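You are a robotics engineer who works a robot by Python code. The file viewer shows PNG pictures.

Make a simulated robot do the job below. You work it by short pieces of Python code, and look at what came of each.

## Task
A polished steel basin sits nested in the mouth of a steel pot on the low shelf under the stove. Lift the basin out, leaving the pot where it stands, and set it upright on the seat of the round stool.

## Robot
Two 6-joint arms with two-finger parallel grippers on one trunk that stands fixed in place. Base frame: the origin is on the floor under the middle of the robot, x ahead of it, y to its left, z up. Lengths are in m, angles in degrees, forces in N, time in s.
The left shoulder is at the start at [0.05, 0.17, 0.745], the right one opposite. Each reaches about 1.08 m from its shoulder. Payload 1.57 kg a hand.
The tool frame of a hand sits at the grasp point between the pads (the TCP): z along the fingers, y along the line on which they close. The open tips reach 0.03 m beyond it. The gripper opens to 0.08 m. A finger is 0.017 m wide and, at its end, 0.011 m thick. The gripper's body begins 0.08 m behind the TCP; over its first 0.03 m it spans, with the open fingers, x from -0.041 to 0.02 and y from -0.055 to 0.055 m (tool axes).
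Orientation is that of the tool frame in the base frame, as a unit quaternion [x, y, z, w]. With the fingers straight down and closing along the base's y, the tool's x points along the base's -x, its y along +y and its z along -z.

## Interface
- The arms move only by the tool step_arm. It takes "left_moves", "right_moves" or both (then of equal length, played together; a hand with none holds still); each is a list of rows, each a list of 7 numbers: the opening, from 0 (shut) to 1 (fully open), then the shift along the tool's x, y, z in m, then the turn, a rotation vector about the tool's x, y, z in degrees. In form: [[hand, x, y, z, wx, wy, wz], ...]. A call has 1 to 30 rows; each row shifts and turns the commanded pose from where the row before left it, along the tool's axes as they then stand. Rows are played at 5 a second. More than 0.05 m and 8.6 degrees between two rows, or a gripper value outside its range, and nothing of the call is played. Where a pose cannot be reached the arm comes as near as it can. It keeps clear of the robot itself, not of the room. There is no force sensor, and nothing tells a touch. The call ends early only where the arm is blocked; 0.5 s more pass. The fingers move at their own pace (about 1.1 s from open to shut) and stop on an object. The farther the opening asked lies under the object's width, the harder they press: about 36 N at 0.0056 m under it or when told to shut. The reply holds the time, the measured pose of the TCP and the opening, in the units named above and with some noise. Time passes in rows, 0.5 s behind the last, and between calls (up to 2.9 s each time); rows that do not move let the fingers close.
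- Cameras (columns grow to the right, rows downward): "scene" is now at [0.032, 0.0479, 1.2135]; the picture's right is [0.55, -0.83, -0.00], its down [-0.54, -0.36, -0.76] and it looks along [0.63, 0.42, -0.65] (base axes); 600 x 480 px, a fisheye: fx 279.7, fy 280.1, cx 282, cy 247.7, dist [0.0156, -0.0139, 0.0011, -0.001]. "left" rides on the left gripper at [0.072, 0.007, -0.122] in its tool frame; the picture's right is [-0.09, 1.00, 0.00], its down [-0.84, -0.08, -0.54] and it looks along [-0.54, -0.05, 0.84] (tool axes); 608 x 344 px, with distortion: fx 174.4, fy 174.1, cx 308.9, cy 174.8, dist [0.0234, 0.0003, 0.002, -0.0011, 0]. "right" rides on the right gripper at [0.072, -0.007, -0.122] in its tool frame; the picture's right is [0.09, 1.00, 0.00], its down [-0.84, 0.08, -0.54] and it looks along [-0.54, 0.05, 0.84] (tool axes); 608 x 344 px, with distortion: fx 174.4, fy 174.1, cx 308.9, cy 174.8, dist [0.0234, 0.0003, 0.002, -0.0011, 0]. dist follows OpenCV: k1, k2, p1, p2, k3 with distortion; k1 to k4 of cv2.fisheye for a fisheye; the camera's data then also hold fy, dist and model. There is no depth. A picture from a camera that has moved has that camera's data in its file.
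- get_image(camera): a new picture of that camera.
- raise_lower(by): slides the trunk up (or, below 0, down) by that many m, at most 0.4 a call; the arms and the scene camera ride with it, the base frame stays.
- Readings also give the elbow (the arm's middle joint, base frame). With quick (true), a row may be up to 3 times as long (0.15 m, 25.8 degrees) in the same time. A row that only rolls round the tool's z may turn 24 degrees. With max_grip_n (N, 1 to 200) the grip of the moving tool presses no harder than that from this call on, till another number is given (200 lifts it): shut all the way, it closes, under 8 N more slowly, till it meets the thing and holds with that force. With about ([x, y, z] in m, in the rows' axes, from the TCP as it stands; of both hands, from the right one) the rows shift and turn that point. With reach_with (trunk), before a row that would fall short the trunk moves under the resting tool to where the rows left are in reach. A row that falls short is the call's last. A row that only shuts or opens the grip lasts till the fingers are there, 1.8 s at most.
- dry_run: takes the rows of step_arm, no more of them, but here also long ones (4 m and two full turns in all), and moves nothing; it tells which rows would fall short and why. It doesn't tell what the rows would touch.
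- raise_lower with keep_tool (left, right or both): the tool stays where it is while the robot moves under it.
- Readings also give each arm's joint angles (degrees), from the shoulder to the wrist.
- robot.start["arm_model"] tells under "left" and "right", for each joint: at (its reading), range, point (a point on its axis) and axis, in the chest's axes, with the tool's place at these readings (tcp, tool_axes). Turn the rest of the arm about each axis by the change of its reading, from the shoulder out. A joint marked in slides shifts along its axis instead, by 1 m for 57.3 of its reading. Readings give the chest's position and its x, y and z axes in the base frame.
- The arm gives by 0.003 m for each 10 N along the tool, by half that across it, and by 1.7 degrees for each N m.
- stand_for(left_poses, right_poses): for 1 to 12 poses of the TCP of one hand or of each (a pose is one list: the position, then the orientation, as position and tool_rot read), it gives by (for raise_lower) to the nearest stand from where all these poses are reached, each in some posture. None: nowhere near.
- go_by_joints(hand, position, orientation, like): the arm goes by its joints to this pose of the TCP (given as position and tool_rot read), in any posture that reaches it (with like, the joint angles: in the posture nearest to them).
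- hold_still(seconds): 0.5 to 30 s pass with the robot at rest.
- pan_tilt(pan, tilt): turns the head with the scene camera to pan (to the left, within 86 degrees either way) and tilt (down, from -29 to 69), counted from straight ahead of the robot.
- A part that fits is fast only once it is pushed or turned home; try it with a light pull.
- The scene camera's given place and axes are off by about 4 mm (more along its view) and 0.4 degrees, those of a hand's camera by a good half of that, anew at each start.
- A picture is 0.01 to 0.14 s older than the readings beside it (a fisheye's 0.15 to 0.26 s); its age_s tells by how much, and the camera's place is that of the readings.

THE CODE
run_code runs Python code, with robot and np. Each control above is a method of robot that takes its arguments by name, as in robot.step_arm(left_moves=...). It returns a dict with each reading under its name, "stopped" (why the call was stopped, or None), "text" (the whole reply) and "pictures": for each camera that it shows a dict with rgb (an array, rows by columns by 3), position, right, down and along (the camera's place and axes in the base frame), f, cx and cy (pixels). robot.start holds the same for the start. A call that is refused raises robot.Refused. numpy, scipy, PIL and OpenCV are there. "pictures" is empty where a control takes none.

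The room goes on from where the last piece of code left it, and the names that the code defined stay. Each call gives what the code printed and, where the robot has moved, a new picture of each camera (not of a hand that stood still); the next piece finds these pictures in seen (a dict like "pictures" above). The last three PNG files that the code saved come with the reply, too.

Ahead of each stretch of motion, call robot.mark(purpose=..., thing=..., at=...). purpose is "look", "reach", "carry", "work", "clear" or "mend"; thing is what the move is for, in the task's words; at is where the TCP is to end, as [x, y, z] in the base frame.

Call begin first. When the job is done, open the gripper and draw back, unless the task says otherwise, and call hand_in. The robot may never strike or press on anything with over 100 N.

Request:
begin()

```text
The code runs in /workdir/runs/start0.
clock: 0.0
left_position: [0.6518, 0.1704, 0.5245]
left_tool_rot: [0.0, 1.0, 0.0, 0.0]
left_gripper_width: 0.0797
left_joint angles: [0.0, 0.0, 5.5, 6.0, 0.0, -90.0, 0.0]
left_elbow: [0.5503, 0.1706, 0.7429]
right_position: [0.7358, 0.0319, 0.5245]
right_tool_rot: [-0.001, 1.0, 0.0, 0.0]
right_gripper_width: 0.0799
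right_joint angles: [-16.4, 0.0, 8.1, 9.9, 0.0, -90.0, 16.4]
right_elbow: [0.6391, 0.0066, 0.7445]
trunk travel left (down, up): [-0.25, 0.72]
chest position: [0.0016, 0.0008, 0.7438]
chest axes: [[1.0, 0.0, -0.0007], [0.0, 1.0, -0.0003], [0.0007, 0.0003, 1.0]]
head pan, tilt: [33.7, 40.5]
at 0 s; pictures: scene, right, left
```

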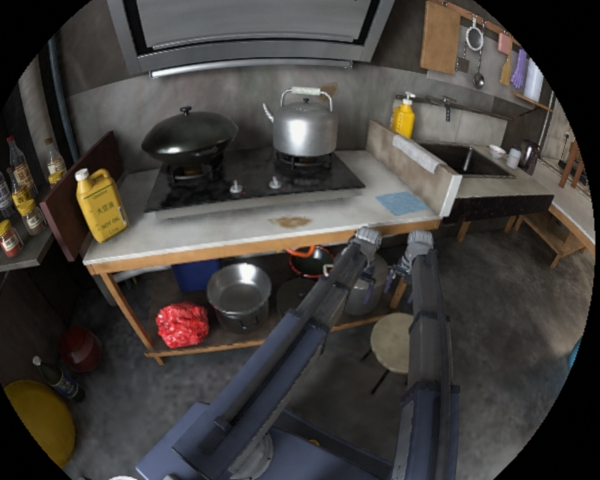

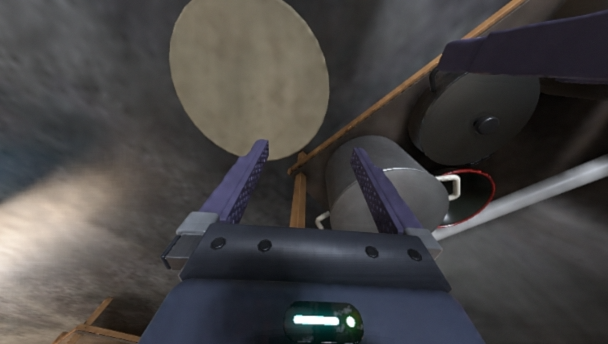

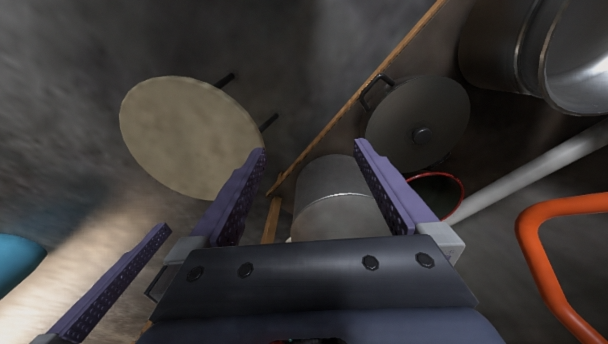

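```python
import cv2, json
from PIL import Image
S=robot.start
print(S.keys())
for k,v in S.items():
    if k not in('pictures','text'): print(k, v)
for k,p in S['pictures'].items():
    print(k,{a:(b if a!='rgb' else b.shape) for a,b in p.items()})
def crop(p,box,s,name):
    im=Image.fromarray(p['rgb']).crop(box); im=im.resize((im.width*s,im.height*s),Image.LANCZOS); im.save(name)
crop(S['pictures']['scene'],(130,200,450,420),4,'a.png')
crop(S['pictures']['left'],(0,0,608,344),2,'b.png')
crop(S['pictures']['right'],(0,0,608,344),2,'c.png')
```

```text
dict_keys(['stopped', 'text', 'clock', 'left_position', 'left_tool_rot', 'left_gripper_width', 'left_joint angles', 'left_elbow', 'right_position', 'right_tool_rot', 'right_gripper_width', 'right_joint angles', 'right_elbow', 'trunk travel left (down, up)', 'chest position', 'chest axes', 'head pan, tilt', 'pictures', 'arm_model'])
stopped None
clock 0.0
left_position [0.6518, 0.1704, 0.5245]
left_tool_rot [0.0, 1.0, 0.0, 0.0]
left_gripper_width 0.0797
left_joint angles [0.0, 0.0, 5.5, 6.0, 0.0, -90.0, 0.0]
left_elbow [0.5503, 0.1706, 0.7429]
right_position [0.7358, 0.0319, 0.5245]
right_tool_rot [-0.001, 1.0, 0.0, 0.0]
right_gripper_width 0.0799
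right_joint angles [-16.4, 0.0, 8.1, 9.9, 0.0, -90.0, 16.4]
right_elbow [0.6391, 0.0066, 0.7445]
trunk travel left (down, up) [-0.25, 0.72]
chest position [0.0016, 0.0008, 0.7438]
chest axes [[1.0, 0.0, -0.0007], [0.0, 1.0, -0.0003], [0.0007, 0.0003, 1.0]]
head pan, tilt [33.7, 40.5]
arm_model {'left': {'at': [0.0, 0.0, 5.52, 5.97, 0.0, -90.0, 0.0], 'range': [[-107.0, 107.0], [0.0, 0.0], [0.0, 14.0], [0.0, 14.0], [-164.0, 164.0], [-115.0, 115.0], [-172.0, 172.0]], 'point': [[0.0496, 0.1698, -0.1092], [0.0495, 0.1698, 0.0008], [0.4259, 0.1698, 0.001], [0.5501, 0.1698, 0.0011], [0.5501, 0.1698, 0.0011], [0.6501, 0.1698, 0.0012], [0.6501, 0.1698, -0.0638]], 'axis': [[-0.0007, -0.0003, 1.0], [0.0, 0.0, 0.0], [1.0, 0.0, 0.0007], [1.0, 0.0, 0.0007], [-1.0, 0.0, -0.0007], [0.0, -1.0, -0.0003], [-0.0006, -0.0003, 1.0]], 'slides': [False, False, True, True, False, False, False], 'tcp': [0.6502, 0.1699, -0.2188], 'tool_axes': [[-1.0, 0.0, -0.0006], [0.0, 1.0, 0.0003], [0.0006, 0.0003, -1.0]]}, 'right': {'at': [-16.4, 0.0, 8.13, 9.88, 0.0, -90.0, 16.4], 'range': [[-107.0, 107.0], [0.0, 0.0], [0.0, 14.0], [0.0, 14.0], [-164.0, 164.0], [-115.0, 115.0], [-172.0, 172.0]], 'point': [[0.0496, -0.1702, -0.1093], [0.0495, -0.1702, 0.0007], [0.4542, -0.0511, 0.001], [0.6389, 0.0033, 0.0011], [0.6389, 0.0033, 0.0011], [0.7348, 0.0315, 0.0012], [0.7349, 0.0316, -0.0638]], 'axis': [[0.0007, 0.0003, -1.0], [0.0, 0.0, 0.0], [0.9593, 0.2824, 0.0007], [0.9593, 0.2824, 0.0007], [0.9593, 0.2824, 0.0007], [0.2824, -0.9593, 0.0], [0.0007, 0.0002, -1.0]], 'slides': [False, False, True, True, False, False, False], 'tcp': [0.735, 0.0316, -0.2188], 'tool_axes': [[-1.0, 0.0, -0.0007], [0.0, 1.0, 0.0002], [0.0007, 0.0002, -1.0]]}}
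scene {'position': array([0.032 , 0.0479, 1.2135]), 'right': array([ 5.549e-01, -8.319e-01, -1.000e-04]), 'down': array([-0.5407, -0.3605, -0.76  ]), 'along': array([ 0.6323,  0.4218, -0.6499]), 'f': 279.7, 'cx': 282.0, 'cy': 247.7, 'fy': 280.1, 'dist': array([ 0.0156, -0.0139,  0.0011, -0.001 ]), 'model': 'fisheye', 'age_s': 0.205, 'rgb': (480, 600, 3)}
right {'position': array([0.6632, 0.0254, 0.6456]), 'right': array([-0.0913,  0.9959, -0.0015]), 'down': array([0.8375, 0.0776, 0.5409]), 'along': array([ 0.5388,  0.0482, -0.841 ]), 'f': 174.4, 'cx': 308.9, 'cy': 174.8, 'fy': 174.1, 'dist': array([ 0.0234,  0.0003,  0.002 , -0.0011,  0.    ]), 'model': 'radial', 'age_s': 0.045, 'rgb': (344, 608, 3)}
left {'position': array([0.5778, 0.176 , 0.6445]), 'right': array([ 9.280e-02,  9.957e-01, -3.000e-04]), 'down': array([ 0.8372, -0.0779,  0.5413]), 'along': array([ 0.539 , -0.0505, -0.8407]), 'f': 174.4, 'cx': 308.9, 'cy': 174.8, 'fy': 174.1, 'dist': array([ 0.0234,  0.0003,  0.002 , -0.0011,  0.    ]), 'model': 'radial', 'age_s': 0.036, 'rgb': (344, 608, 3)}
at 0 s; pictures: a.png, b.png, c.png
```

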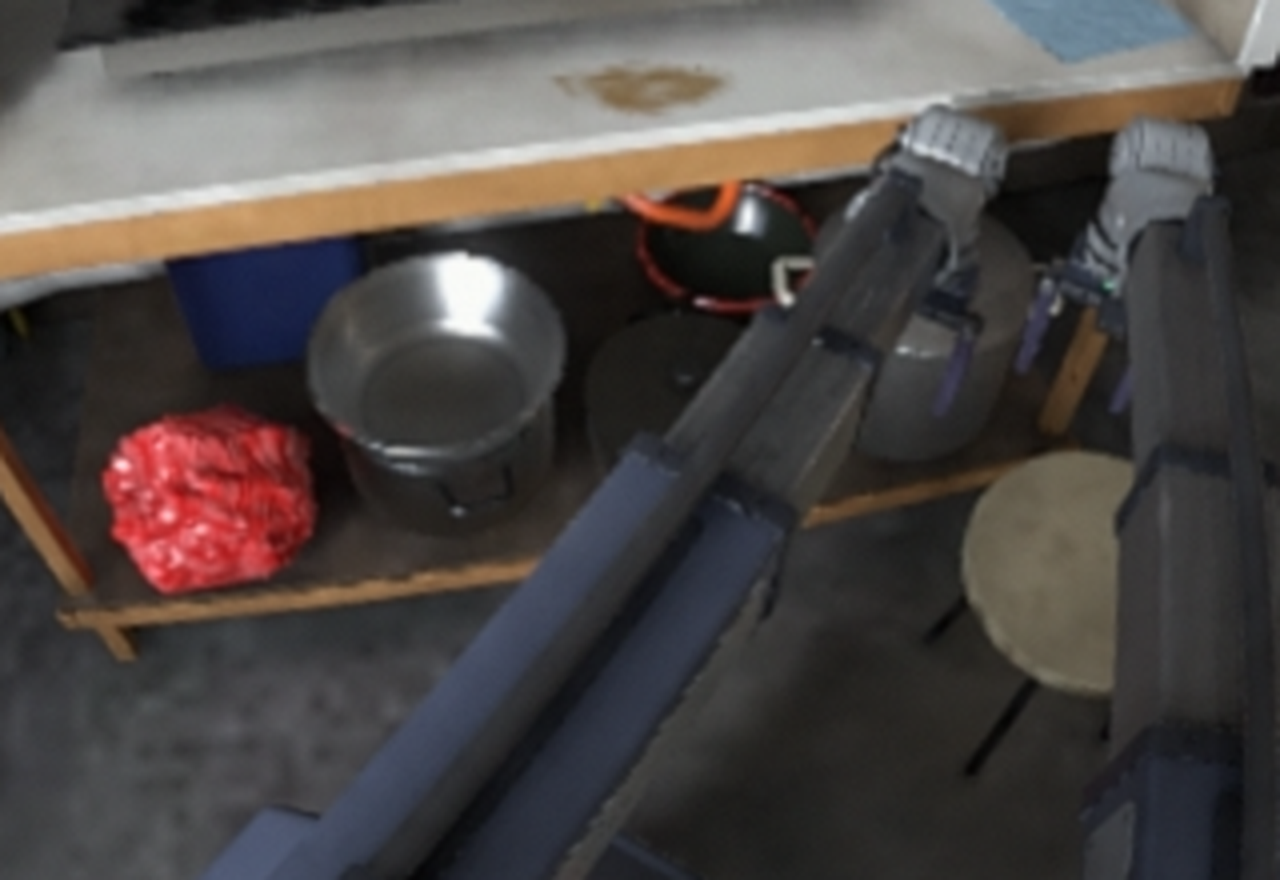

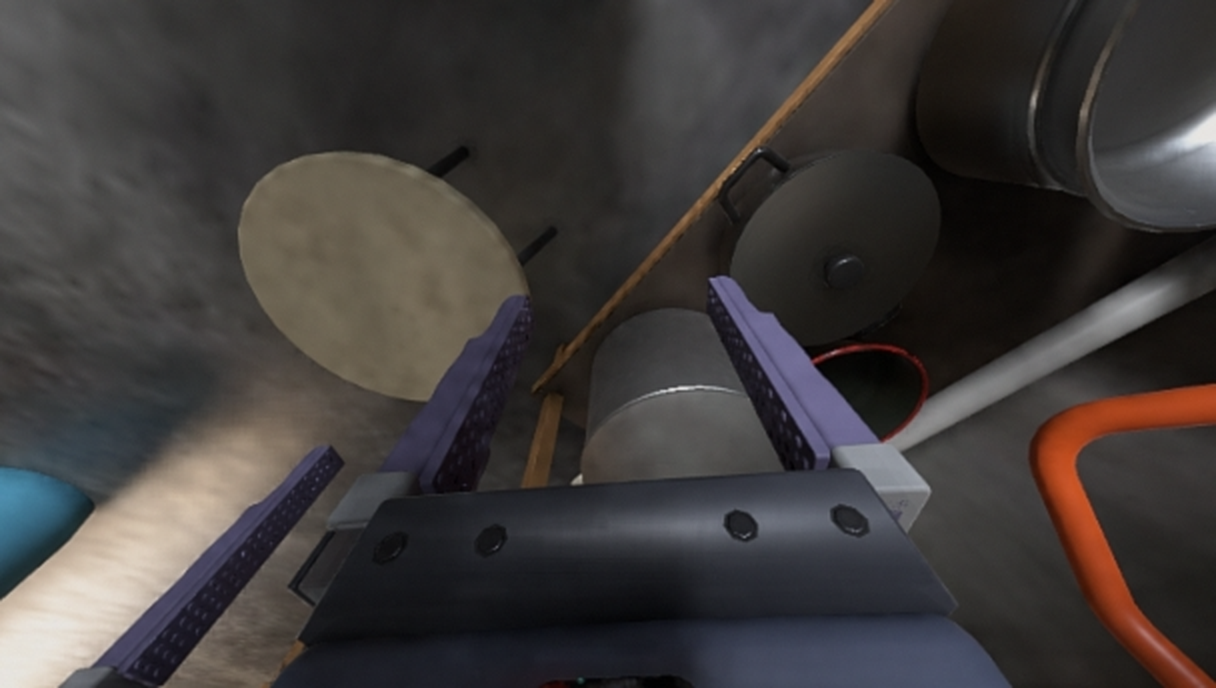

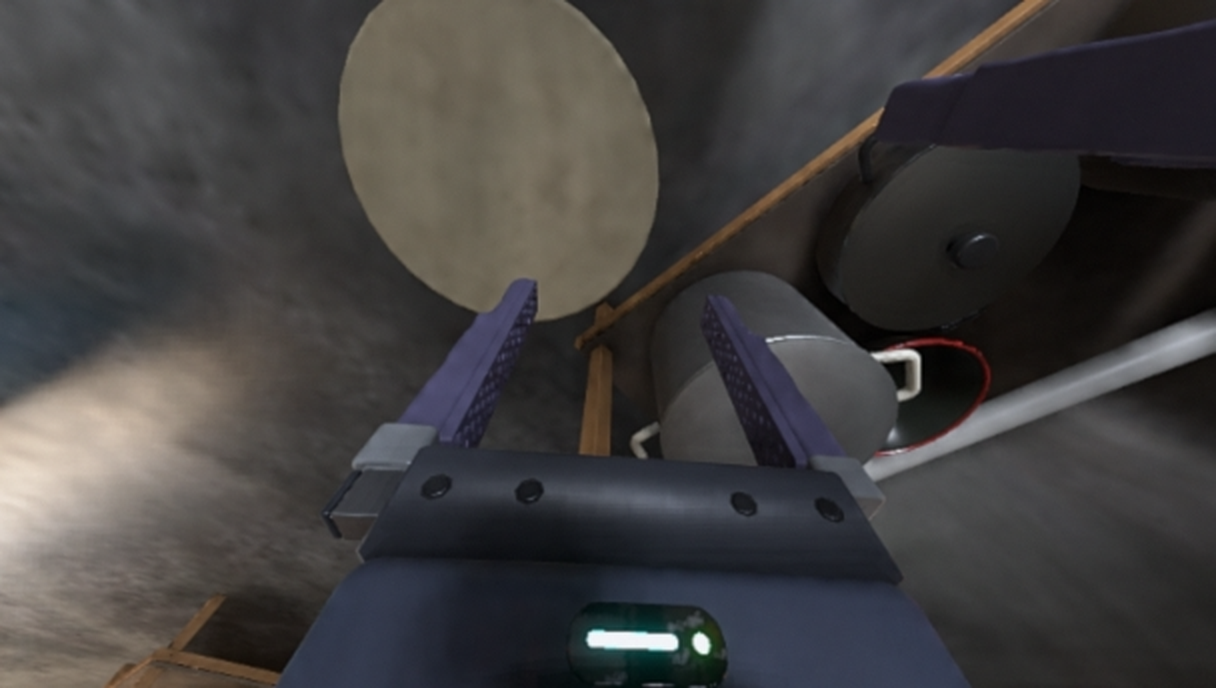

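```python
from scipy.spatial.transform import Rotation as Rot
from scipy.optimize import least_squares
def Kof(p): return np.array([[p['f'],0,p['cx']],[0,p.get('fy',p['f']),p['cy']],[0,0,1.]])
def Rof(p): return np.array([p['right'],p['down'],p['along']],float)
def ray(p,uv):
    uv=np.array(uv,float).reshape(-1,1,2)
    if p['model']=='fisheye':
        x=(uv[:,0,0]-p['cx'])/p['f']; y=(uv[:,0,1]-p['cy'])/p['fy']
        td=np.hypot(x,y); th=td.copy(); k=p['dist']
        for _ in range(30):
            th=td/(1+k[0]*th**2+k[1]*th**4+k[2]*th**6+k[3]*th**8)
        d=np.stack([np.sin(th)*x/np.maximum(td,1e-9),np.sin(th)*y/np.maximum(td,1e-9),np.cos(th)],1)
    else:
        n=cv2.undistortPointsIter(uv,Kof(p),np.array(p['dist'],float),None,None,(3,100,1e-9))[:,0]
        d=np.c_[n,np.ones(len(n))]
    d=d@Rof(p)
    return d/np.linalg.norm(d,axis=1)[:,None]
def proj(p,X):
    X=np.array(X,float).reshape(-1,3); c=(X-p['position'])@Rof(p).T
    if p['model']=='fisheye':
        r=np.hypot(c[:,0],c[:,1]); th=np.arctan2(r,c[:,2]); k=p['dist']
        td=th*(1+k[0]*th**2+k[1]*th**4+k[2]*th**6+k[3]*th**8)
        return np.stack([p['cx']+p['f']*td*c[:,0]/np.maximum(r,1e-9),p['cy']+p['fy']*td*c[:,1]/np.maximum(r,1e-9)],1)
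    uv=cv2.projectPoints(c,np.zeros(3),np.zeros(3),Kof(p),np.array(p['dist'],float))[0][:,0]
    uv[c[:,2]<0.01]=np.nan
    return uv
def onz(p,uv,z):
    d=ray(p,uv); t=(z-p['position'][2])/d[:,2]
    return p['position']+d*t[:,None]
def tri(*obs):
    A=np.zeros((3,3));b=np.zeros(3)
    for p,uv in obs:
        d=ray(p,uv)[0];M=np.eye(3)-np.outer(d,d);A+=M;b+=M@p['position']
    X=np.linalg.solve(A,b)
    return X,[np.round(proj(p,X)[0]-uv,1) for p,uv in obs]
def gcrop(p,box,s,name,gamma=0.7,step=10,curves=(),pts=()):
    a=(255*(p['rgb']/255.)**gamma).astype(np.uint8)
    im=np.array(Image.fromarray(a).crop(box).resize(((box[2]-box[0])*s,(box[3]-box[1])*s),Image.BICUBIC)).copy()
    f=lambda u,v:(int(round((u-box[0]+.5)*s)),int(round((v-box[1]+.5)*s)))
    if step:
        for u in range(-(-box[0]//step)*step,box[2],step):
            x=f(u,0)[0]; cv2.line(im,(x,0),(x,8),(255,255,0),1); cv2.putText(im,str(u),(x-12,20),0,0.35,(255,255,0),1)
            for v in range(-(-box[1]//step)*step,box[3],step): cv2.circle(im,f(u,v),1,(0,255,255),-1)
        for v in range(-(-box[1]//step)*step,box[3],step):
            y=f(0,v)[1]; cv2.line(im,(0,y),(8,y),(255,255,0),1); cv2.putText(im,str(v),(10,y+4),0,0.35,(255,255,0),1)
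    cols=[(255,0,0),(0,255,0),(255,0,255),(255,160,0),(0,160,255),(255,255,255)]
    for i,C in enumerate(curves):
        for u,v in proj(p,C):
            if np.isfinite(u) and abs(u)<5000 and abs(v)<5000: cv2.circle(im,f(u,v),1,cols[i%6],-1)
    for u,v in pts: cv2.circle(im,f(u,v),3,(255,0,0),1)
    Image.fromarray(im).save(name)
P0=S['pictures']
sc=[robot.get_image(camera='scene') for i in range(5)]
print(sc[0].keys())
sa=dict(P0['scene']); sa['rgb']=np.mean([s['pictures']['scene']['rgb'] for s in sc],0).astype(np.uint8)
print([s['pictures']['scene']['position'] for s in sc])
gcrop(sa,(195,250,285,345),11,'a.png')
gcrop(P0['left'],(440,0,608,130),7,'b.png')
gcrop(sa,(350,290,440,400),9,'c.png')
```

```text
dict_keys(['stopped', 'text', 'taken', 'pictures'])
[array([0.032 , 0.0479, 1.2135]), array([0.032 , 0.0479, 1.2135]), array([0.032 , 0.0479, 1.2135]), array([0.032 , 0.0479, 1.2135]), array([0.032 , 0.0479, 1.2135])]
at 0 s; pictures: a.png, b.png, c.png
```

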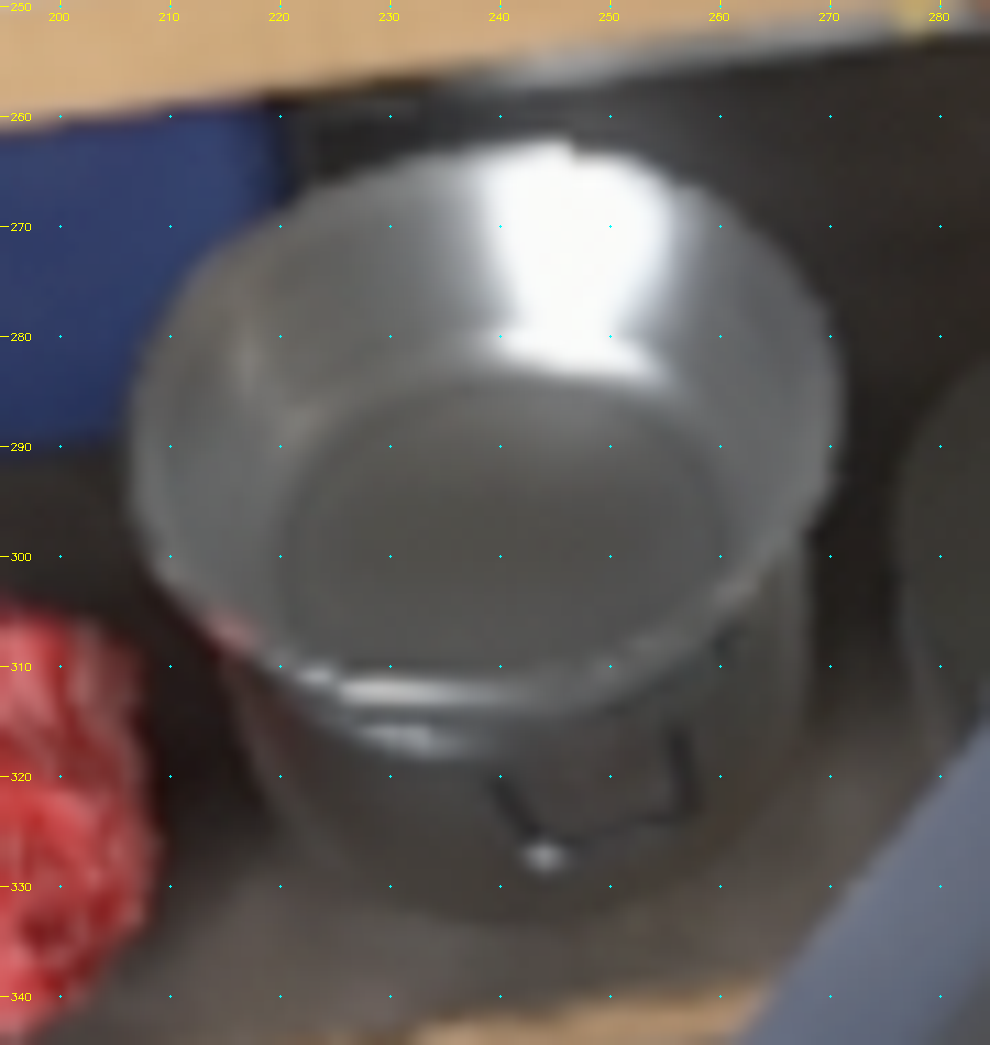

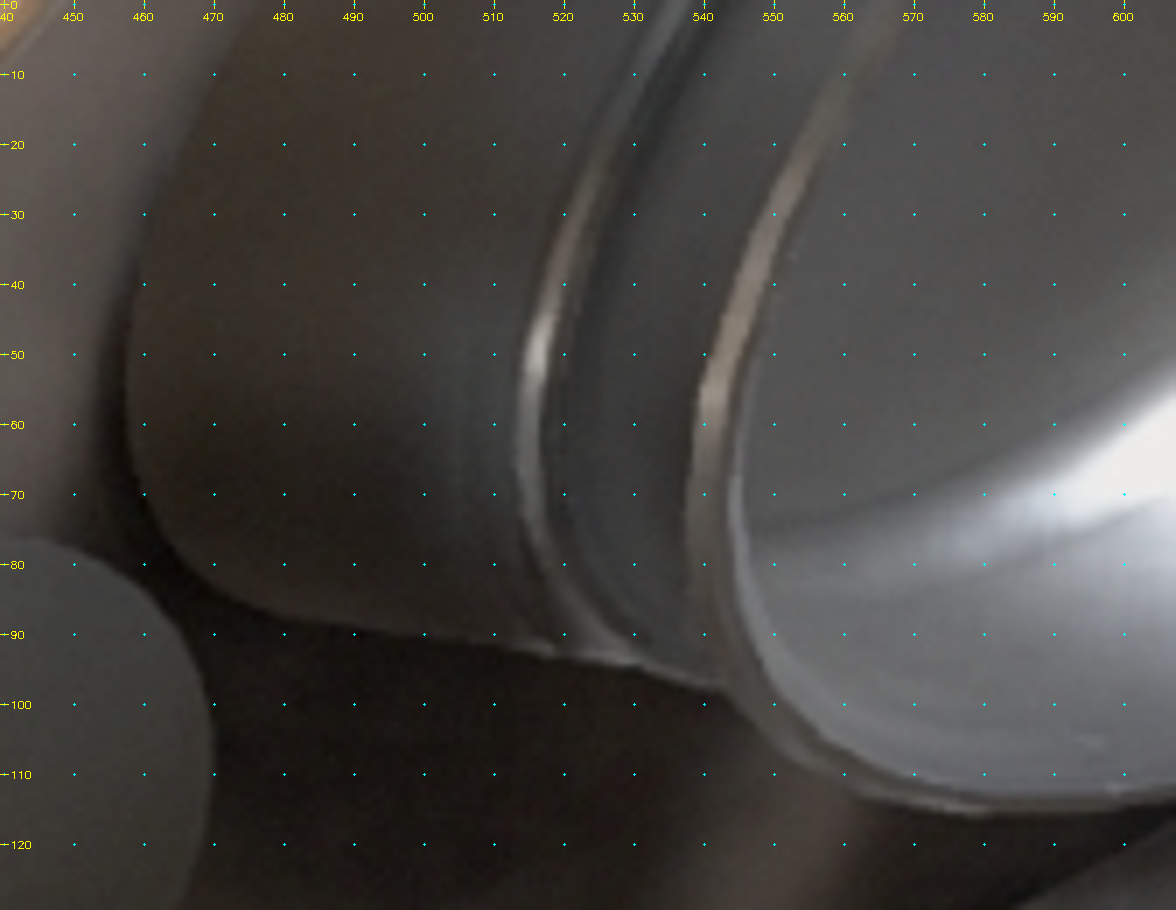

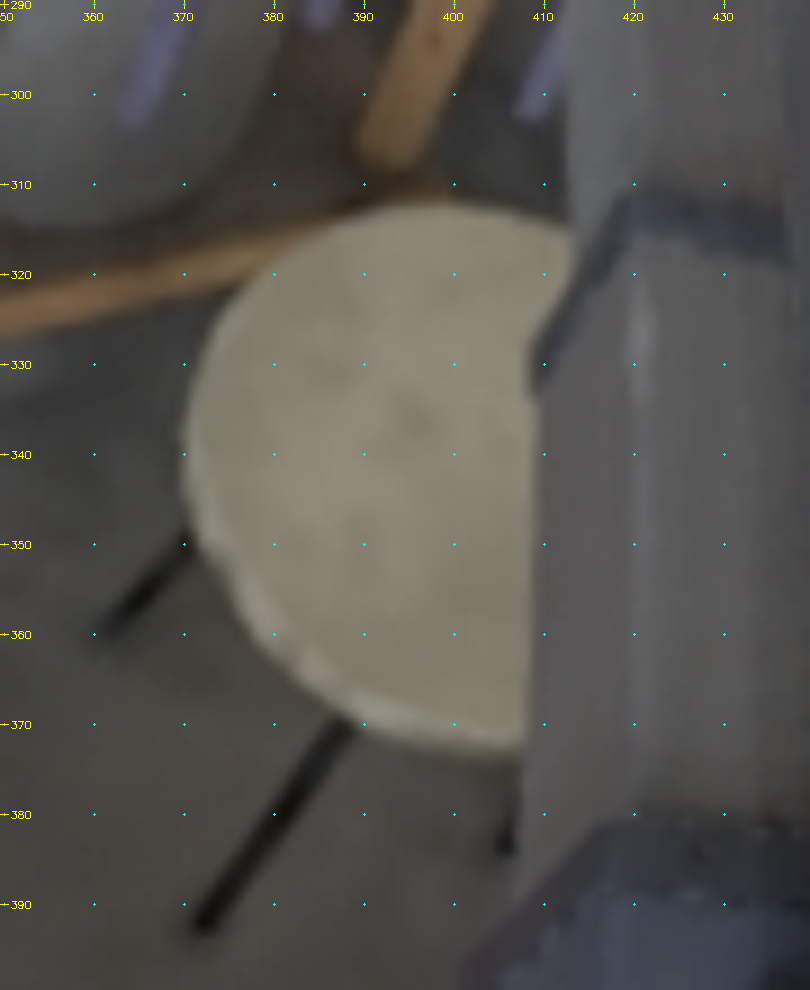

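```python
def circ(c,r,n=240,tilt=(0,0)):
    a=np.linspace(0,2*np.pi,n,endpoint=False)
    X=np.c_[r*np.cos(a),r*np.sin(a),np.zeros(n)]
    return Rot.from_rotvec([tilt[0],tilt[1],0]).apply(X)+np.array(c)
def curve_res(p,C,uv):
    q=proj(p,C); uv=np.array(uv,float)
    a=q; b=np.roll(q,-1,0); ok=np.isfinite(a).all(1)&np.isfinite(b).all(1); a=a[ok];b=b[ok]
    d=b-a; out=[]
    for u in uv:
        t=np.clip(((u-a)*d).sum(1)/np.maximum((d*d).sum(1),1e-12),0,1); e=u-(a+t[:,None]*d); n=np.linalg.norm(e,axis=1); i=n.argmin()
        out.append(n[i]*np.sign(d[i,0]*e[i,1]-d[i,1]*e[i,0]))
    return np.array(out)
def fitc(obs,x0,tilt=False):
    f=lambda x:np.concatenate([curve_res(p,circ(x[:3],x[3],tilt=x[4:6] if tilt else (0,0)),uv) for p,uv in obs])
    r=least_squares(f,list(x0)+([0,0] if tilt else []),x_scale=0.01,diff_step=None)
    return r.x,np.round(r.fun,1)
def px(box,s,l): return [(box[0]+x/s-.5,box[1]+y/s-.5) for x,y in l]
b_sc=px((195,250),11,[(128,470),(140,365),(200,265),(280,207),(400,158),(520,143),(640,160),(740,215),(815,300),(846,400),(825,500),(760,590),(660,672),(560,708),(460,714),(350,702),(230,645),(155,575)])
b_l=px((440,0),7,[(880,15),(815,110),(760,210),(720,310),(695,420),(685,520),(692,610),(730,700),(790,765),(870,800),(980,815),(1100,812)])
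print('basin',fitc([(sa,b_sc),(P0['left'],b_l)],[0.45,0.6,0.4,0.14]))
print('basin',fitc([(sa,b_sc),(P0['left'],b_l)],[0.45,0.6,0.4,0.14],True))
st_sc=px((350,290),9,[(560,228),(450,202),(350,217),(260,275),(205,350),(186,440)])
st_l=px((0,0),2,[(238,235),(252,185),(290,160),(340,151),(250,290),(290,342),(350,385),(410,401)])
st_r=px((0,0),2,[(338,105),(350,45),(345,160),(375,230),(430,285),(560,318),(610,295),(648,235),(659,165),(640,90),(600,30)])
print('stool',fitc([(sa,st_sc),(P0['left'],st_l),(P0['right'],st_r)],[0.6,0,0.3,0.14]))
print('stool feet',onz(sa,px((350,290),9,[(100,638),(203,930),(505,852)]),0))
print(onz(P0['left'],[(233,76),(276,116)],0))
gcrop(sa,(60,190,270,380),5,'a.png',step=10)
gcrop(sa,(270,130,480,340),5,'b.png',step=10)
```

```text
basin (array([0.55981458, 0.6172099 , 0.35115304, 0.13796372]), array([-0.9,  0.2,  1.4,  1.5,  1.9,  2. ,  2. ,  1.1,  0.3, -0.1, -0.5,
       -0.9, -0. ,  0. , -0.6, -0.7, -1.1, -0.5, -1. ,  0.4,  1.3,  1.3,
        0.5,  0. , -0.1, -0.5, -0.1, -0.6, -1.1, -1.1]))
basin (array([0.56054606, 0.61640203, 0.35680317, 0.13621757, 0.05342654,
       0.01125478]), array([-0.6, -0.5,  0.1,  0. ,  0.5,  0.9,  1.3,  0.8,  0.4,  0.1, -0.4,
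       -0.8,  0.2,  0.5,  0.2,  0.5,  0.3,  0.6, -1.3, -0. ,  0.7,  0.7,
       -0.1, -0.4, -0.1,  0.2,  0.8,  0.3, -0.8, -1.4]))
stool (array([ 0.71405298, -0.06805666,  0.31095065,  0.13402932]), array([ 0.9,  1.6,  1.7,  1.5,  2.1,  2.4,  1.7,  3.7,  2.7,  3.2,  1.9,
        1. ,  1.3, -0.1, -2.7, -4.3, -1.8, -0.1, -0.6,  0.7,  1.3, -1. ,
       -1.2, -2.4, -4. ]))
stool feet [[ 0.73100688  0.06115713  0.        ]
 [ 0.60247907 -0.05866297  0.        ]
 [ 0.71706939 -0.19054268  0.        ]]
[[ 0.5936099  -0.06881091  0.        ]
 [ 0.72852142  0.04281868  0.        ]]
at 0 s; pictures: a.png, b.png
```

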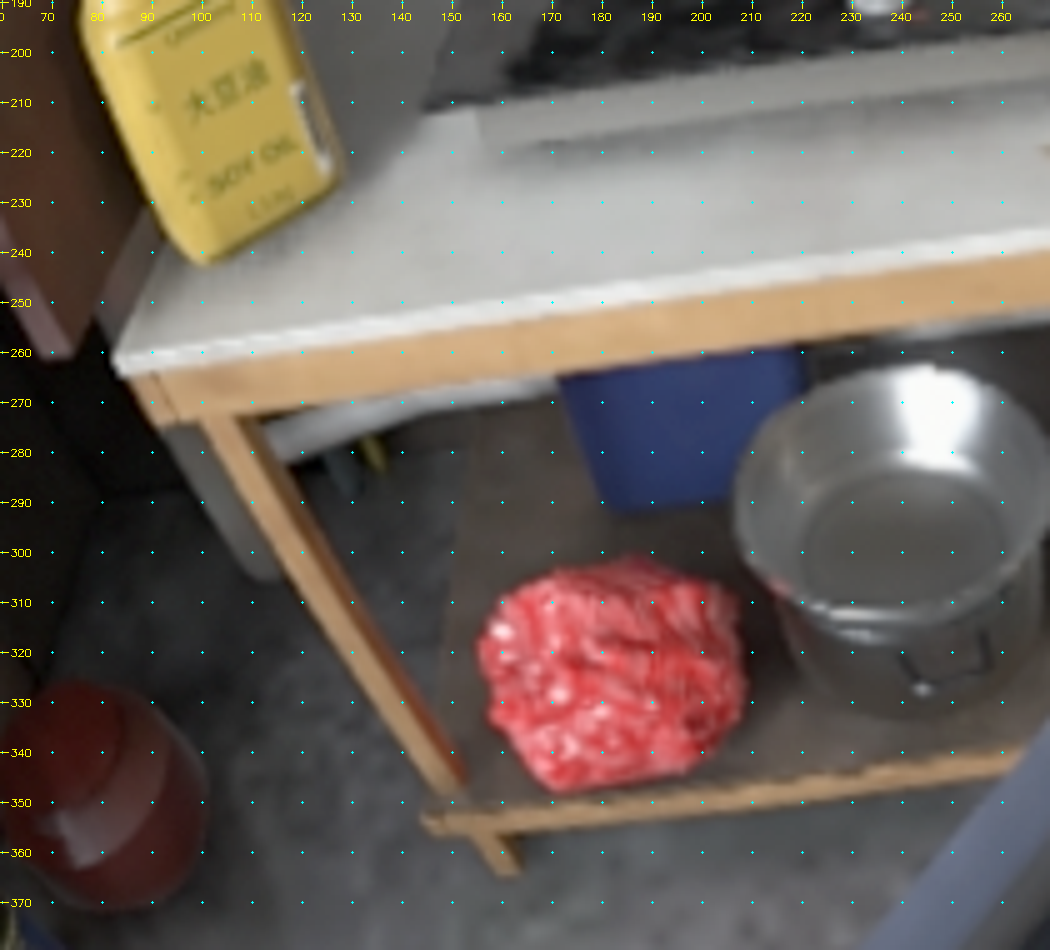

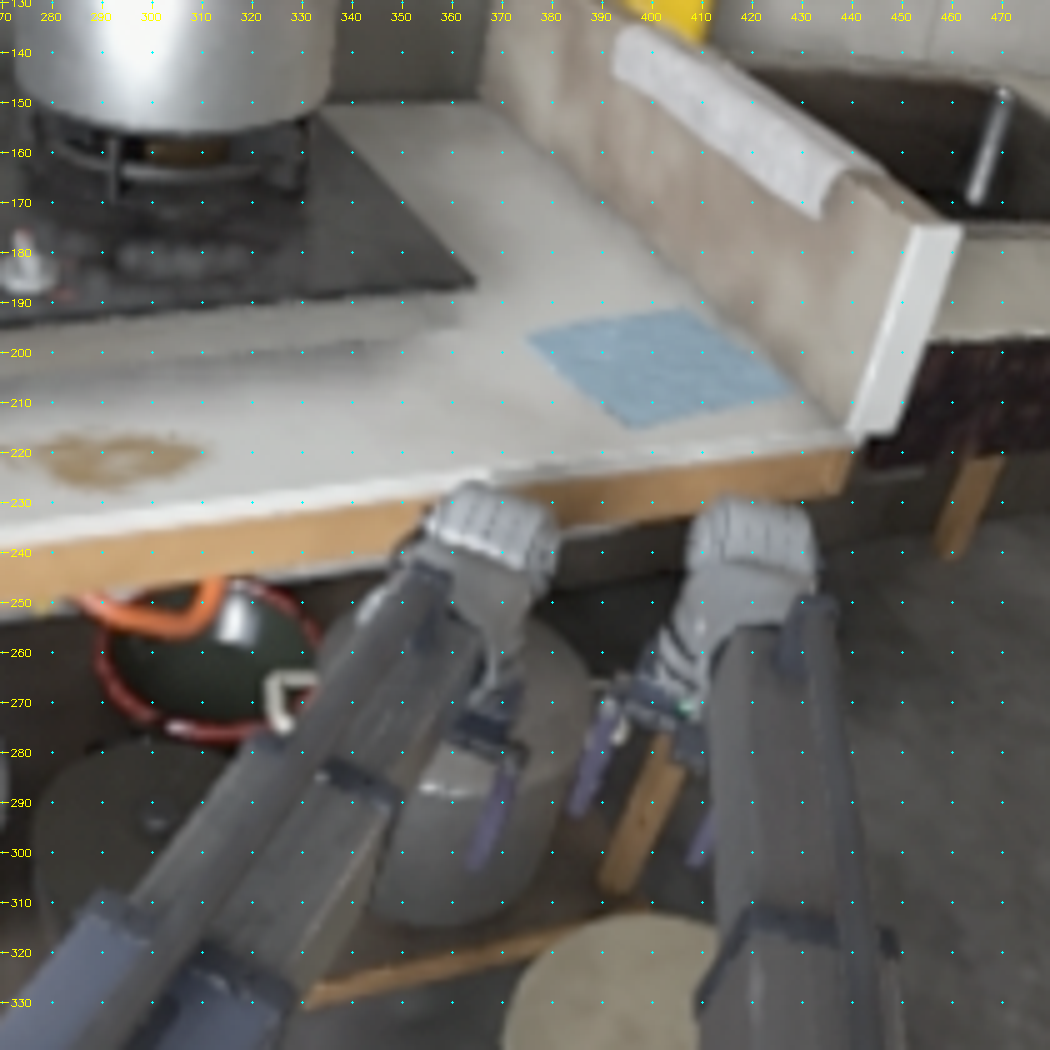

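```python
from scipy.ndimage import map_coordinates, gaussian_filter
def snap(p,C,w=6,sign=0,idx=None,ch=None,minG=3,sig=0.7):
    g=p['rgb'].astype(float); g=g.mean(2) if ch is None else g@np.array(ch); g=gaussian_filter(g,sig)
    q=proj(p,C); t=np.roll(q,-1,0)-np.roll(q,1,0); t/=np.linalg.norm(t,axis=1)[:,None]; n=np.c_[t[:,1],-t[:,0]]
    cen=np.nanmean(q,0); out=[]
    s=np.arange(-w,w+.01,.25)
    for i in (range(len(q)) if idx is None else idx):
        if not np.isfinite(n[i]).all(): continue
        nn=n[i]*np.sign(n[i]@(q[i]-cen)); L=q[i]+s[:,None]*nn
        if L.min()<1 or L[:,0].max()>g.shape[1]-2 or L[:,1].max()>g.shape[0]-2: continue
        v=np.gradient(map_coordinates(g,[L[:,1],L[:,0]],order=1),.25); v=np.abs(v) if sign==0 else v*sign
        j=v.argmax()
        if v[j]>minG and 0<j<len(s)-1: out.append(L[j])
    return np.array(out)
def fitr(obs,x0,tilt=False):
    f=lambda x:np.concatenate([curve_res(p,circ(x[:3],x[3],tilt=x[4:6] if tilt else (0,0)),uv) for p,uv in obs])
    r=least_squares(f,list(x0)+([0,0] if tilt else []),x_scale=0.01,loss='soft_l1',f_scale=0.5)
    return r.x,np.median(np.abs(r.fun))
x=[0.714,-0.068,0.311,0.134]
obs=[(p,snap(p,circ(x[:3],x[3],60),w=7,sign=-1,ch=[.6,.6,-.5])) for p in (sa,P0['left'],P0['right'])]
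xs,m=fitr(obs,x);print(xs,m)
for pr in ((0,1),(0,2),(1,2)): print(pr,fitr([obs[i] for i in pr],x))
C=circ(xs[:3],xs[3],120)
gcrop(P0['left'],(100,50,300,220),5,'a.png',step=0,curves=[C],pts=obs[1][1])
gcrop(P0['right'],(150,0,350,170),5,'b.png',step=0,curves=[C],pts=obs[2][1])
gcrop(sa,(350,290,440,400),9,'c.png',step=0,curves=[C],pts=obs[0][1])
print('shelf corner R',tri((P0['left'],(266.5,194.5)),(P0['right'],(288,172))))
print('knob',tri((P0['left'],(422,135)),(P0['right'],(488,124)),(sa,(300.5,293.5))))
print('left leg foot',onz(sa,[(161,364)],0))
for z in (0.08,0.1,0.12,0.14):
    print(z,onz(sa,[(144,352.5),(200,347.3),(260,339.5),(335,326),(380,315.5)],z)[:,:2].round(3).tolist(), onz(P0['left'],[(446,0),(380,76),(275,189)],z)[:,:2].round(3).tolist())
```

```text
[ 0.71415951 -0.07024808  0.30376747  0.13823717] 1.2746192328418728
(0, 1) (array([ 0.711991  , -0.06470245,  0.31098593,  0.13738202]), np.float64(0.5911286754109142))
(0, 2) (array([ 0.72180156, -0.07326219,  0.28971128,  0.14039409]), np.float64(0.6381754922215751))
(1, 2) (array([ 0.71447617, -0.07173292,  0.30280915,  0.13806126]), np.float64(1.232574507786922))
shelf corner R (array([ 0.98098454, -0.01939921,  0.13558304]), [array([0.5, 0.9]), array([-0.4, -1. ])])
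knob (array([0.7429378 , 0.42233119, 0.25957095]), [array([1.4, 0.8]), array([-0.1, -0. ]), array([0.2, 0.6])])
left leg foot [[0.15877928 0.84290044 0.        ]]
0.08 [[0.133, 0.905], [0.335, 0.706], [0.535, 0.506], [0.793, 0.248], [0.97, 0.074]] [[0.492, 0.5], [0.629, 0.371], [0.995, -0.001]]
0.1 [[0.131, 0.89], [0.329, 0.695], [0.526, 0.498], [0.78, 0.244], [0.954, 0.074]] [[0.495, 0.489], [0.627, 0.364], [0.98, 0.005]]
0.12 [[0.13, 0.874], [0.324, 0.683], [0.517, 0.49], [0.766, 0.241], [0.937, 0.073]] [[0.498, 0.477], [0.626, 0.358], [0.966, 0.011]]
0.14 [[0.128, 0.859], [0.319, 0.671], [0.508, 0.482], [0.753, 0.237], [0.921, 0.073]] [[0.501, 0.466], [0.624, 0.351], [0.951, 0.018]]
at 0 s; pictures: a.png, b.png, c.png
```

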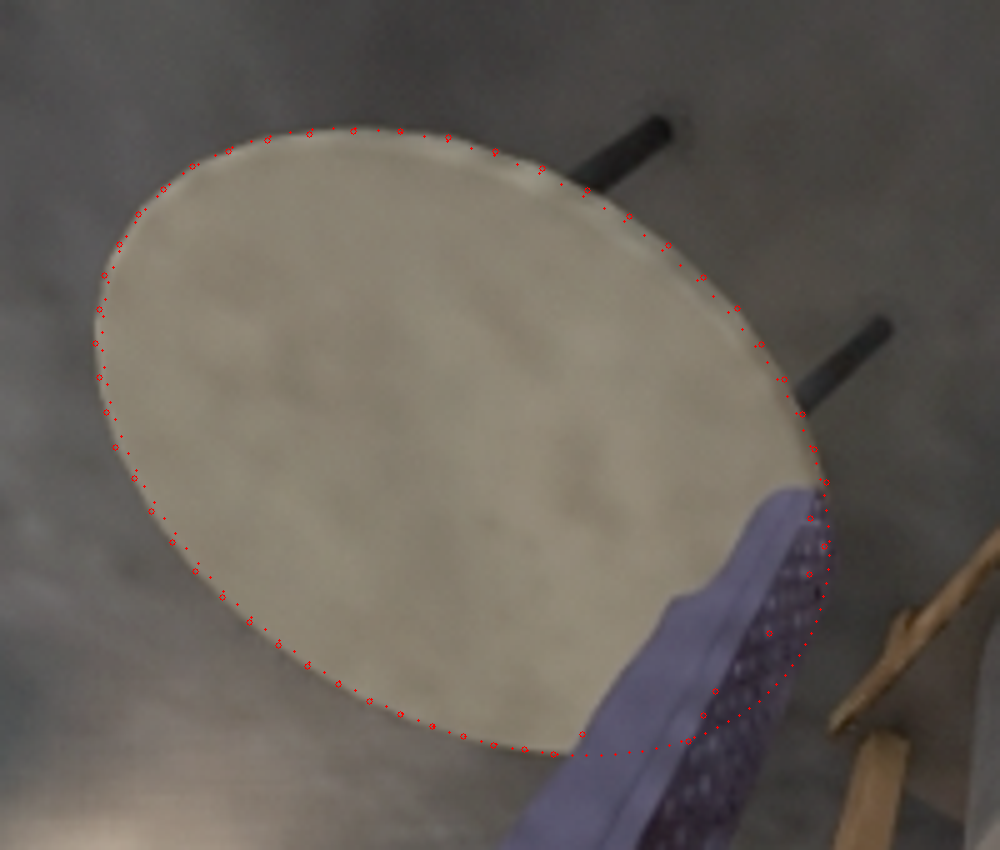

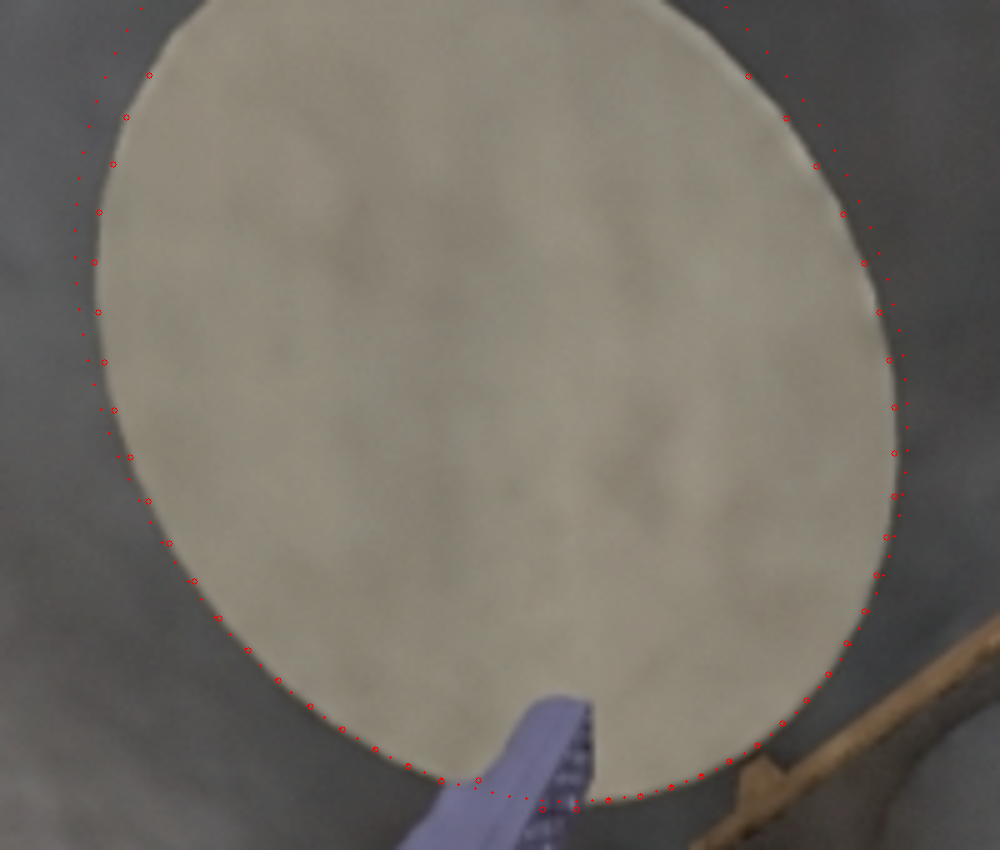

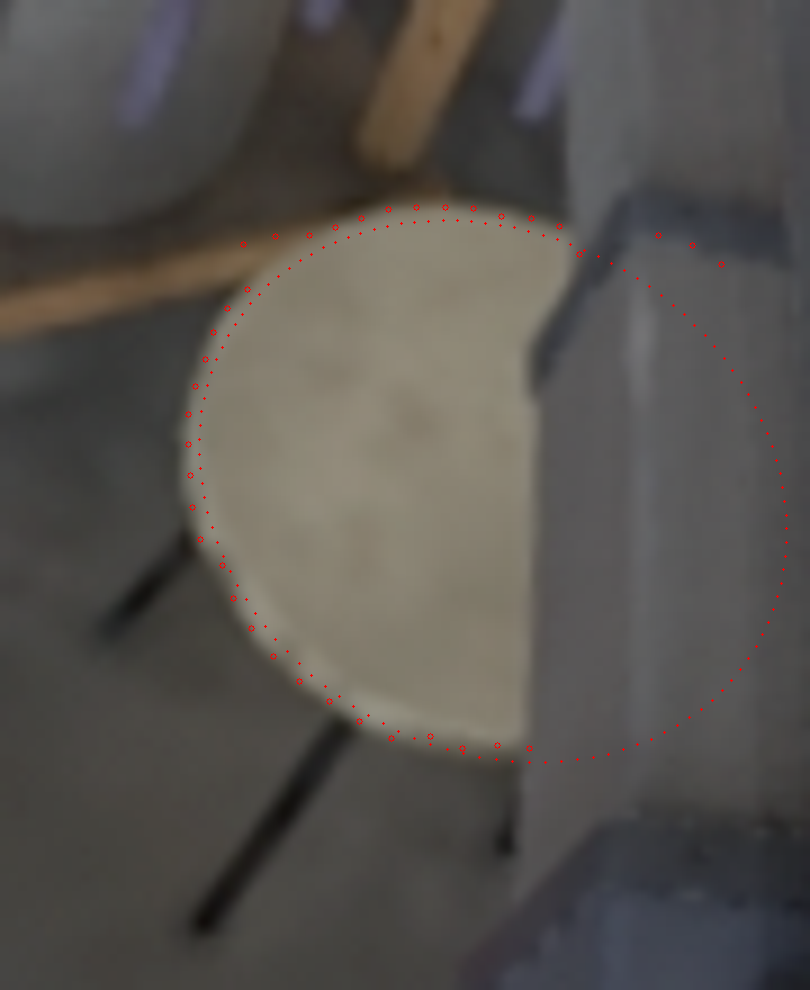

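```python
def onplane(p,uv,n,d0):
    d=ray(p,uv); n=np.array(n,float); t=(d0-p['position']@n)/(d@n); return p['position']+d*t[:,None]
for s_ in (0.96,0.98,1.0):
    print(s_,'top',onplane(sa,[(84,261),(200,243.5),(270,235),(340,226),(438,215)],[1,1,0],s_)[:,2].round(3),'apron bottom',onplane(sa,[(92,274.5),(175,264),(220,258),(280,250.5),(340,241),(390,234),(436,228)],[1,1,0],s_)[:,2].round(3))
print('orange corner',tri((P0['left'],(527,218)),(sa,(310,255))))
print('orange corner alt',tri((P0['left'],(527,218)),(sa,(292,253))))
print('orange corner2',tri((P0['left'],(558,305)),(sa,(312.5,246))))
print('tall pot handle',tri((P0['right'],(457,178)),(sa,(325,275))),tri((P0['right'],(456,197)),(sa,(324,266))))
print('teal',onz(sa,[(572,360),(578,340)],0.0),onz(sa,[(572,360)],0.1),onz(P0['left'],[(45,255),(10,235)],0.1))
tp_l=px((0,0),2,[(610,412),(660,393),(700,387),(740,391),(585,450)])
tp_r=px((0,0),2,[(770,340),(820,339),(870,353),(895,395),(885,440),(665,410),(690,380)])
tp_s=px((270,130),5,[(420,787),(470,793),(560,765),(590,700),(570,645),(540,618)])
print('tall pot',fitc([(P0['left'],tp_l),(P0['right'],tp_r),(sa,tp_s)],[0.92,0.2,0.35,0.11]))
r=robot.dry_run(left_moves=[[1,0,0,0.03,0,0,0],[1,0,0,0.03,0,0,0],[1,0,0,0.05,0,0,0],[1,0,0,0.05,0,0,0]]);print(r['text'])
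r=robot.dry_run(left_moves=[[1,0,0,0.03,0,0,0],[1,0,0,0.03,0,0,0],[1,0,0,0.05,0,0,0],[1,0,0,0.05,0,0,0]],right_moves=[[1,0,0,0.03,0,0,0],[1,0,0,0.03,0,0,0],[1,0,0,0.05,0,0,0],[1,0,0,0.05,0,0,0]]);print(r['text'])
gcrop(sa,(270,235,400,330),8,'a.png')
```

```text
0.96 top [0.721 0.726 0.724 0.727 0.728] apron bottom [0.662 0.662 0.662 0.661 0.667 0.669 0.669]
0.98 top [0.71  0.715 0.713 0.716 0.717] apron bottom [0.65  0.649 0.65  0.648 0.655 0.657 0.657]
1.0 top [0.698 0.704 0.702 0.704 0.706] apron bottom [0.637 0.636 0.637 0.636 0.643 0.645 0.645]
orange corner (array([0.74134268, 0.39421536, 0.50786603]), [array([0.1, 0.4]), array([-0.1,  0.1])])
orange corner alt (array([0.81060474, 0.50554114, 0.42961248]), [array([-0.6, -9.8]), array([ 2., -3.])])
orange corner2 (array([0.75659981, 0.37739522, 0.5643111 ]), [array([ 10.7, -21. ]), array([ 4.5, -3. ])])
tall pot handle (array([0.84454104, 0.36183836, 0.32831987]), [array([ 0., -0.]), array([ 0., -0.])]) (array([0.89913489, 0.39443216, 0.32236711]), [array([-0. , -0.2]), array([ 0. , -0.1])])
teal [[ 1.3266875  -1.38102556  0.        ]
 [ 1.54287031 -1.48544998  0.        ]] [[ 1.21999714 -1.26327315  0.1       ]] [[ 1.26625213 -1.17447937  0.1       ]
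 [ 1.1135101  -1.18440794  0.1       ]]
tall pot (array([0.94645027, 0.22929117, 0.35650926, 0.13055801]), array([ 2.3, -0. ,  0.2,  0.7,  0.8,  0.3, -0.6,  0.6, -0.9,  0.2,  0.5,
       -0.3, -1.1, -2.1, -3.8, -1.9,  0.8,  1.6]))
left hand would fall short: row 1, 2, 3, 4 (row 1: the arm can't take that pose from this posture; short by 0.03 m and 0.0 degrees; no clear posture reaches the last pose from here; with reach_with the robot looks for a place from which the rows are in reach)
left hand would fall short: row 1, 2, 3, 4 (row 1: the arm can't take that pose from this posture; short by 0.03 m and 0.0 degrees; no clear posture reaches the last pose from here; with reach_with the robot looks for a place from which the rows are in reach)
right hand would fall short: row 1, 2, 3, 4 (row 1: the arm can't take that pose from this posture; short by 0.03 m and 0.0 degrees; no clear posture reaches the last pose from here; with reach_with the robot looks for a place from which the rows are in reach)
at 0 s; pictures: scene, a.png
```

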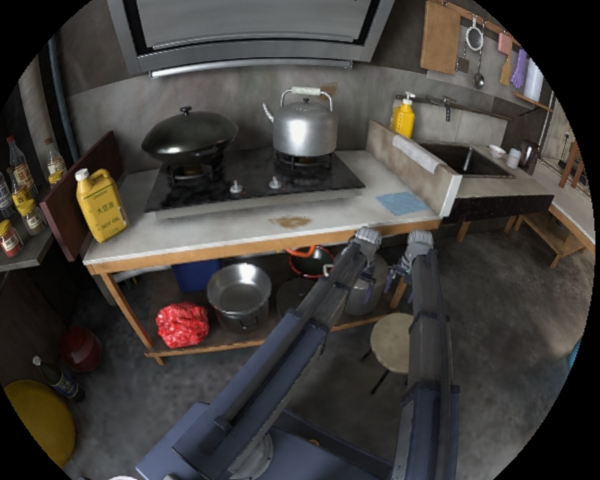

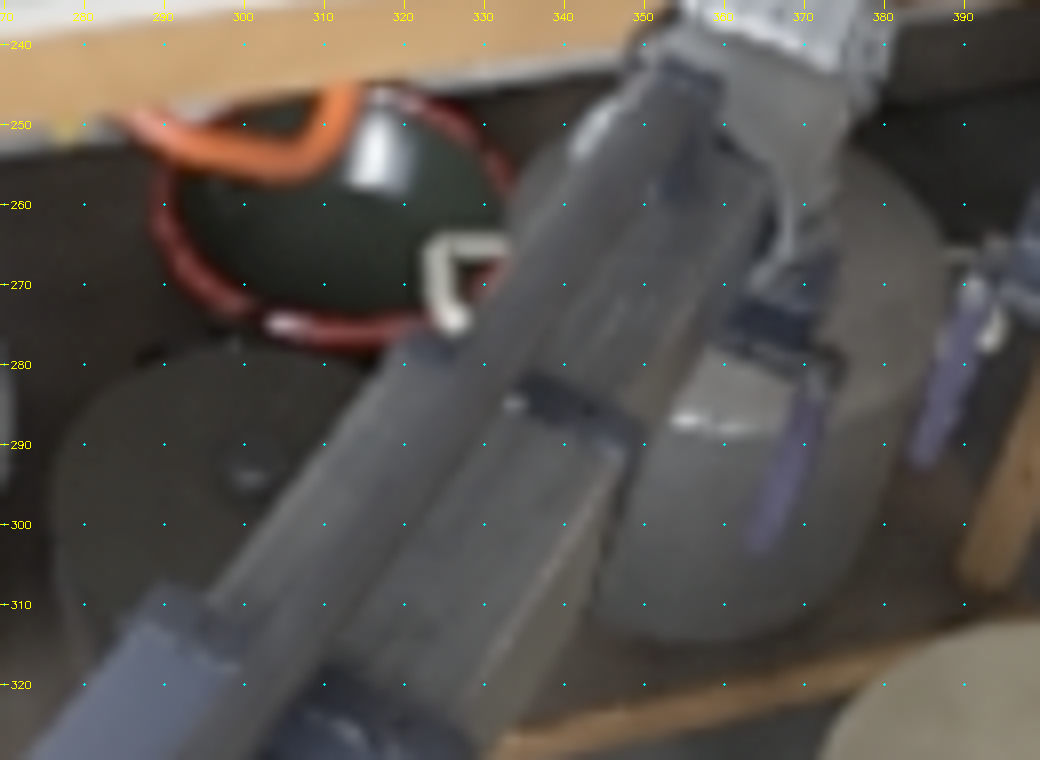

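```python
L0=P0['left']
bc=np.array([0.56,0.617])
def fit_conc(obs,c,z0,r0):
    f=lambda x:np.concatenate([curve_res(p,circ([c[0],c[1],x[0]],x[1]),uv) for p,uv in obs])
    r=least_squares(f,[z0,r0],x_scale=0.01);return r.x.round(4),r.fun.round(1)
fl_s=px((195,250),11,[(283,560),(300,480),(370,415),(450,385),(540,378),(630,395),(700,445),(730,510),(725,570),(295,630)])
fl_l=px((440,0),7,[(760,525),(880,505),(1000,465),(1100,410),(1170,365)])
print('floor',fit_conc([(sa,fl_s),(L0,fl_l)],bc,0.28,0.09),fit_conc([(sa,fl_s)],bc,0.28,0.09))
pr_l=px((440,0),7,[(668,10),(610,120),(560,230),(525,350),(516,450),(528,560),(570,630)])
pr_s=px((195,250),11,[(330,725),(400,748),(470,757),(805,545)])
print('potrim',fit_conc([(sa,pr_s),(L0,pr_l)],bc,0.31,0.125))
pb_l=px((440,0),7,[(235,30),(170,160),(135,280),(125,400),(150,510),(210,585)])
pb_s=px((195,250),11,[(330,870),(420,912),(520,925),(640,903),(740,835),(795,750)])
print('potbase',fit_conc([(sa,pb_s),(L0,pb_l)],bc,0.14,0.12),fitc([(sa,pb_s),(L0,pb_l)],[.56,.617,0.14,0.12]))
print('handle',[onz(sa,px((195,250),11,[(543,853),(690,812)]),z).round(3) for z in (0.26,0.28,0.3)])
```

```text
floor (array([0.2682, 0.0852]), array([ 0.8,  2.2,  2.3,  2.1,  2. ,  2.3,  2.2,  1.6,  0.6,  0.5, -1.3,
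       -1.6, -0.9, -1.2, -1.3])) (array([0.279 , 0.0893]), array([-0.6,  0.2,  0.1, -0.2, -0.3,  0.2,  0.4,  0.4,  0. , -0.2]))
potrim (array([0.2965, 0.1213]), array([-1.4, -1.4, -1.3, -0. ,  0.1, -0.1,  0.2,  0.2, -0.2,  0.5,  0.4]))
potbase (array([0.1572, 0.1123]), array([-0.8, -2. , -2.4, -2. , -1.5, -0.2,  1.5,  1.1,  0.3, -0.2, -0.1,
        1. ])) (array([0.56216047, 0.61219811, 0.15951086, 0.10927154]), array([ 0.7, -0.9, -1.7, -1.8, -1.7, -0.6,  1.9,  1.2,  0.1, -0.6, -0.6,
        0.7]))
handle [array([[0.465, 0.522, 0.26 ],
       [0.511, 0.488, 0.26 ]]), array([[0.456, 0.512, 0.28 ],
       [0.501, 0.479, 0.28 ]]), array([[0.447, 0.502, 0.3  ],
       [0.491, 0.47 , 0.3  ]])]
at 0 s; pictures: none, as the robot has not moved
```

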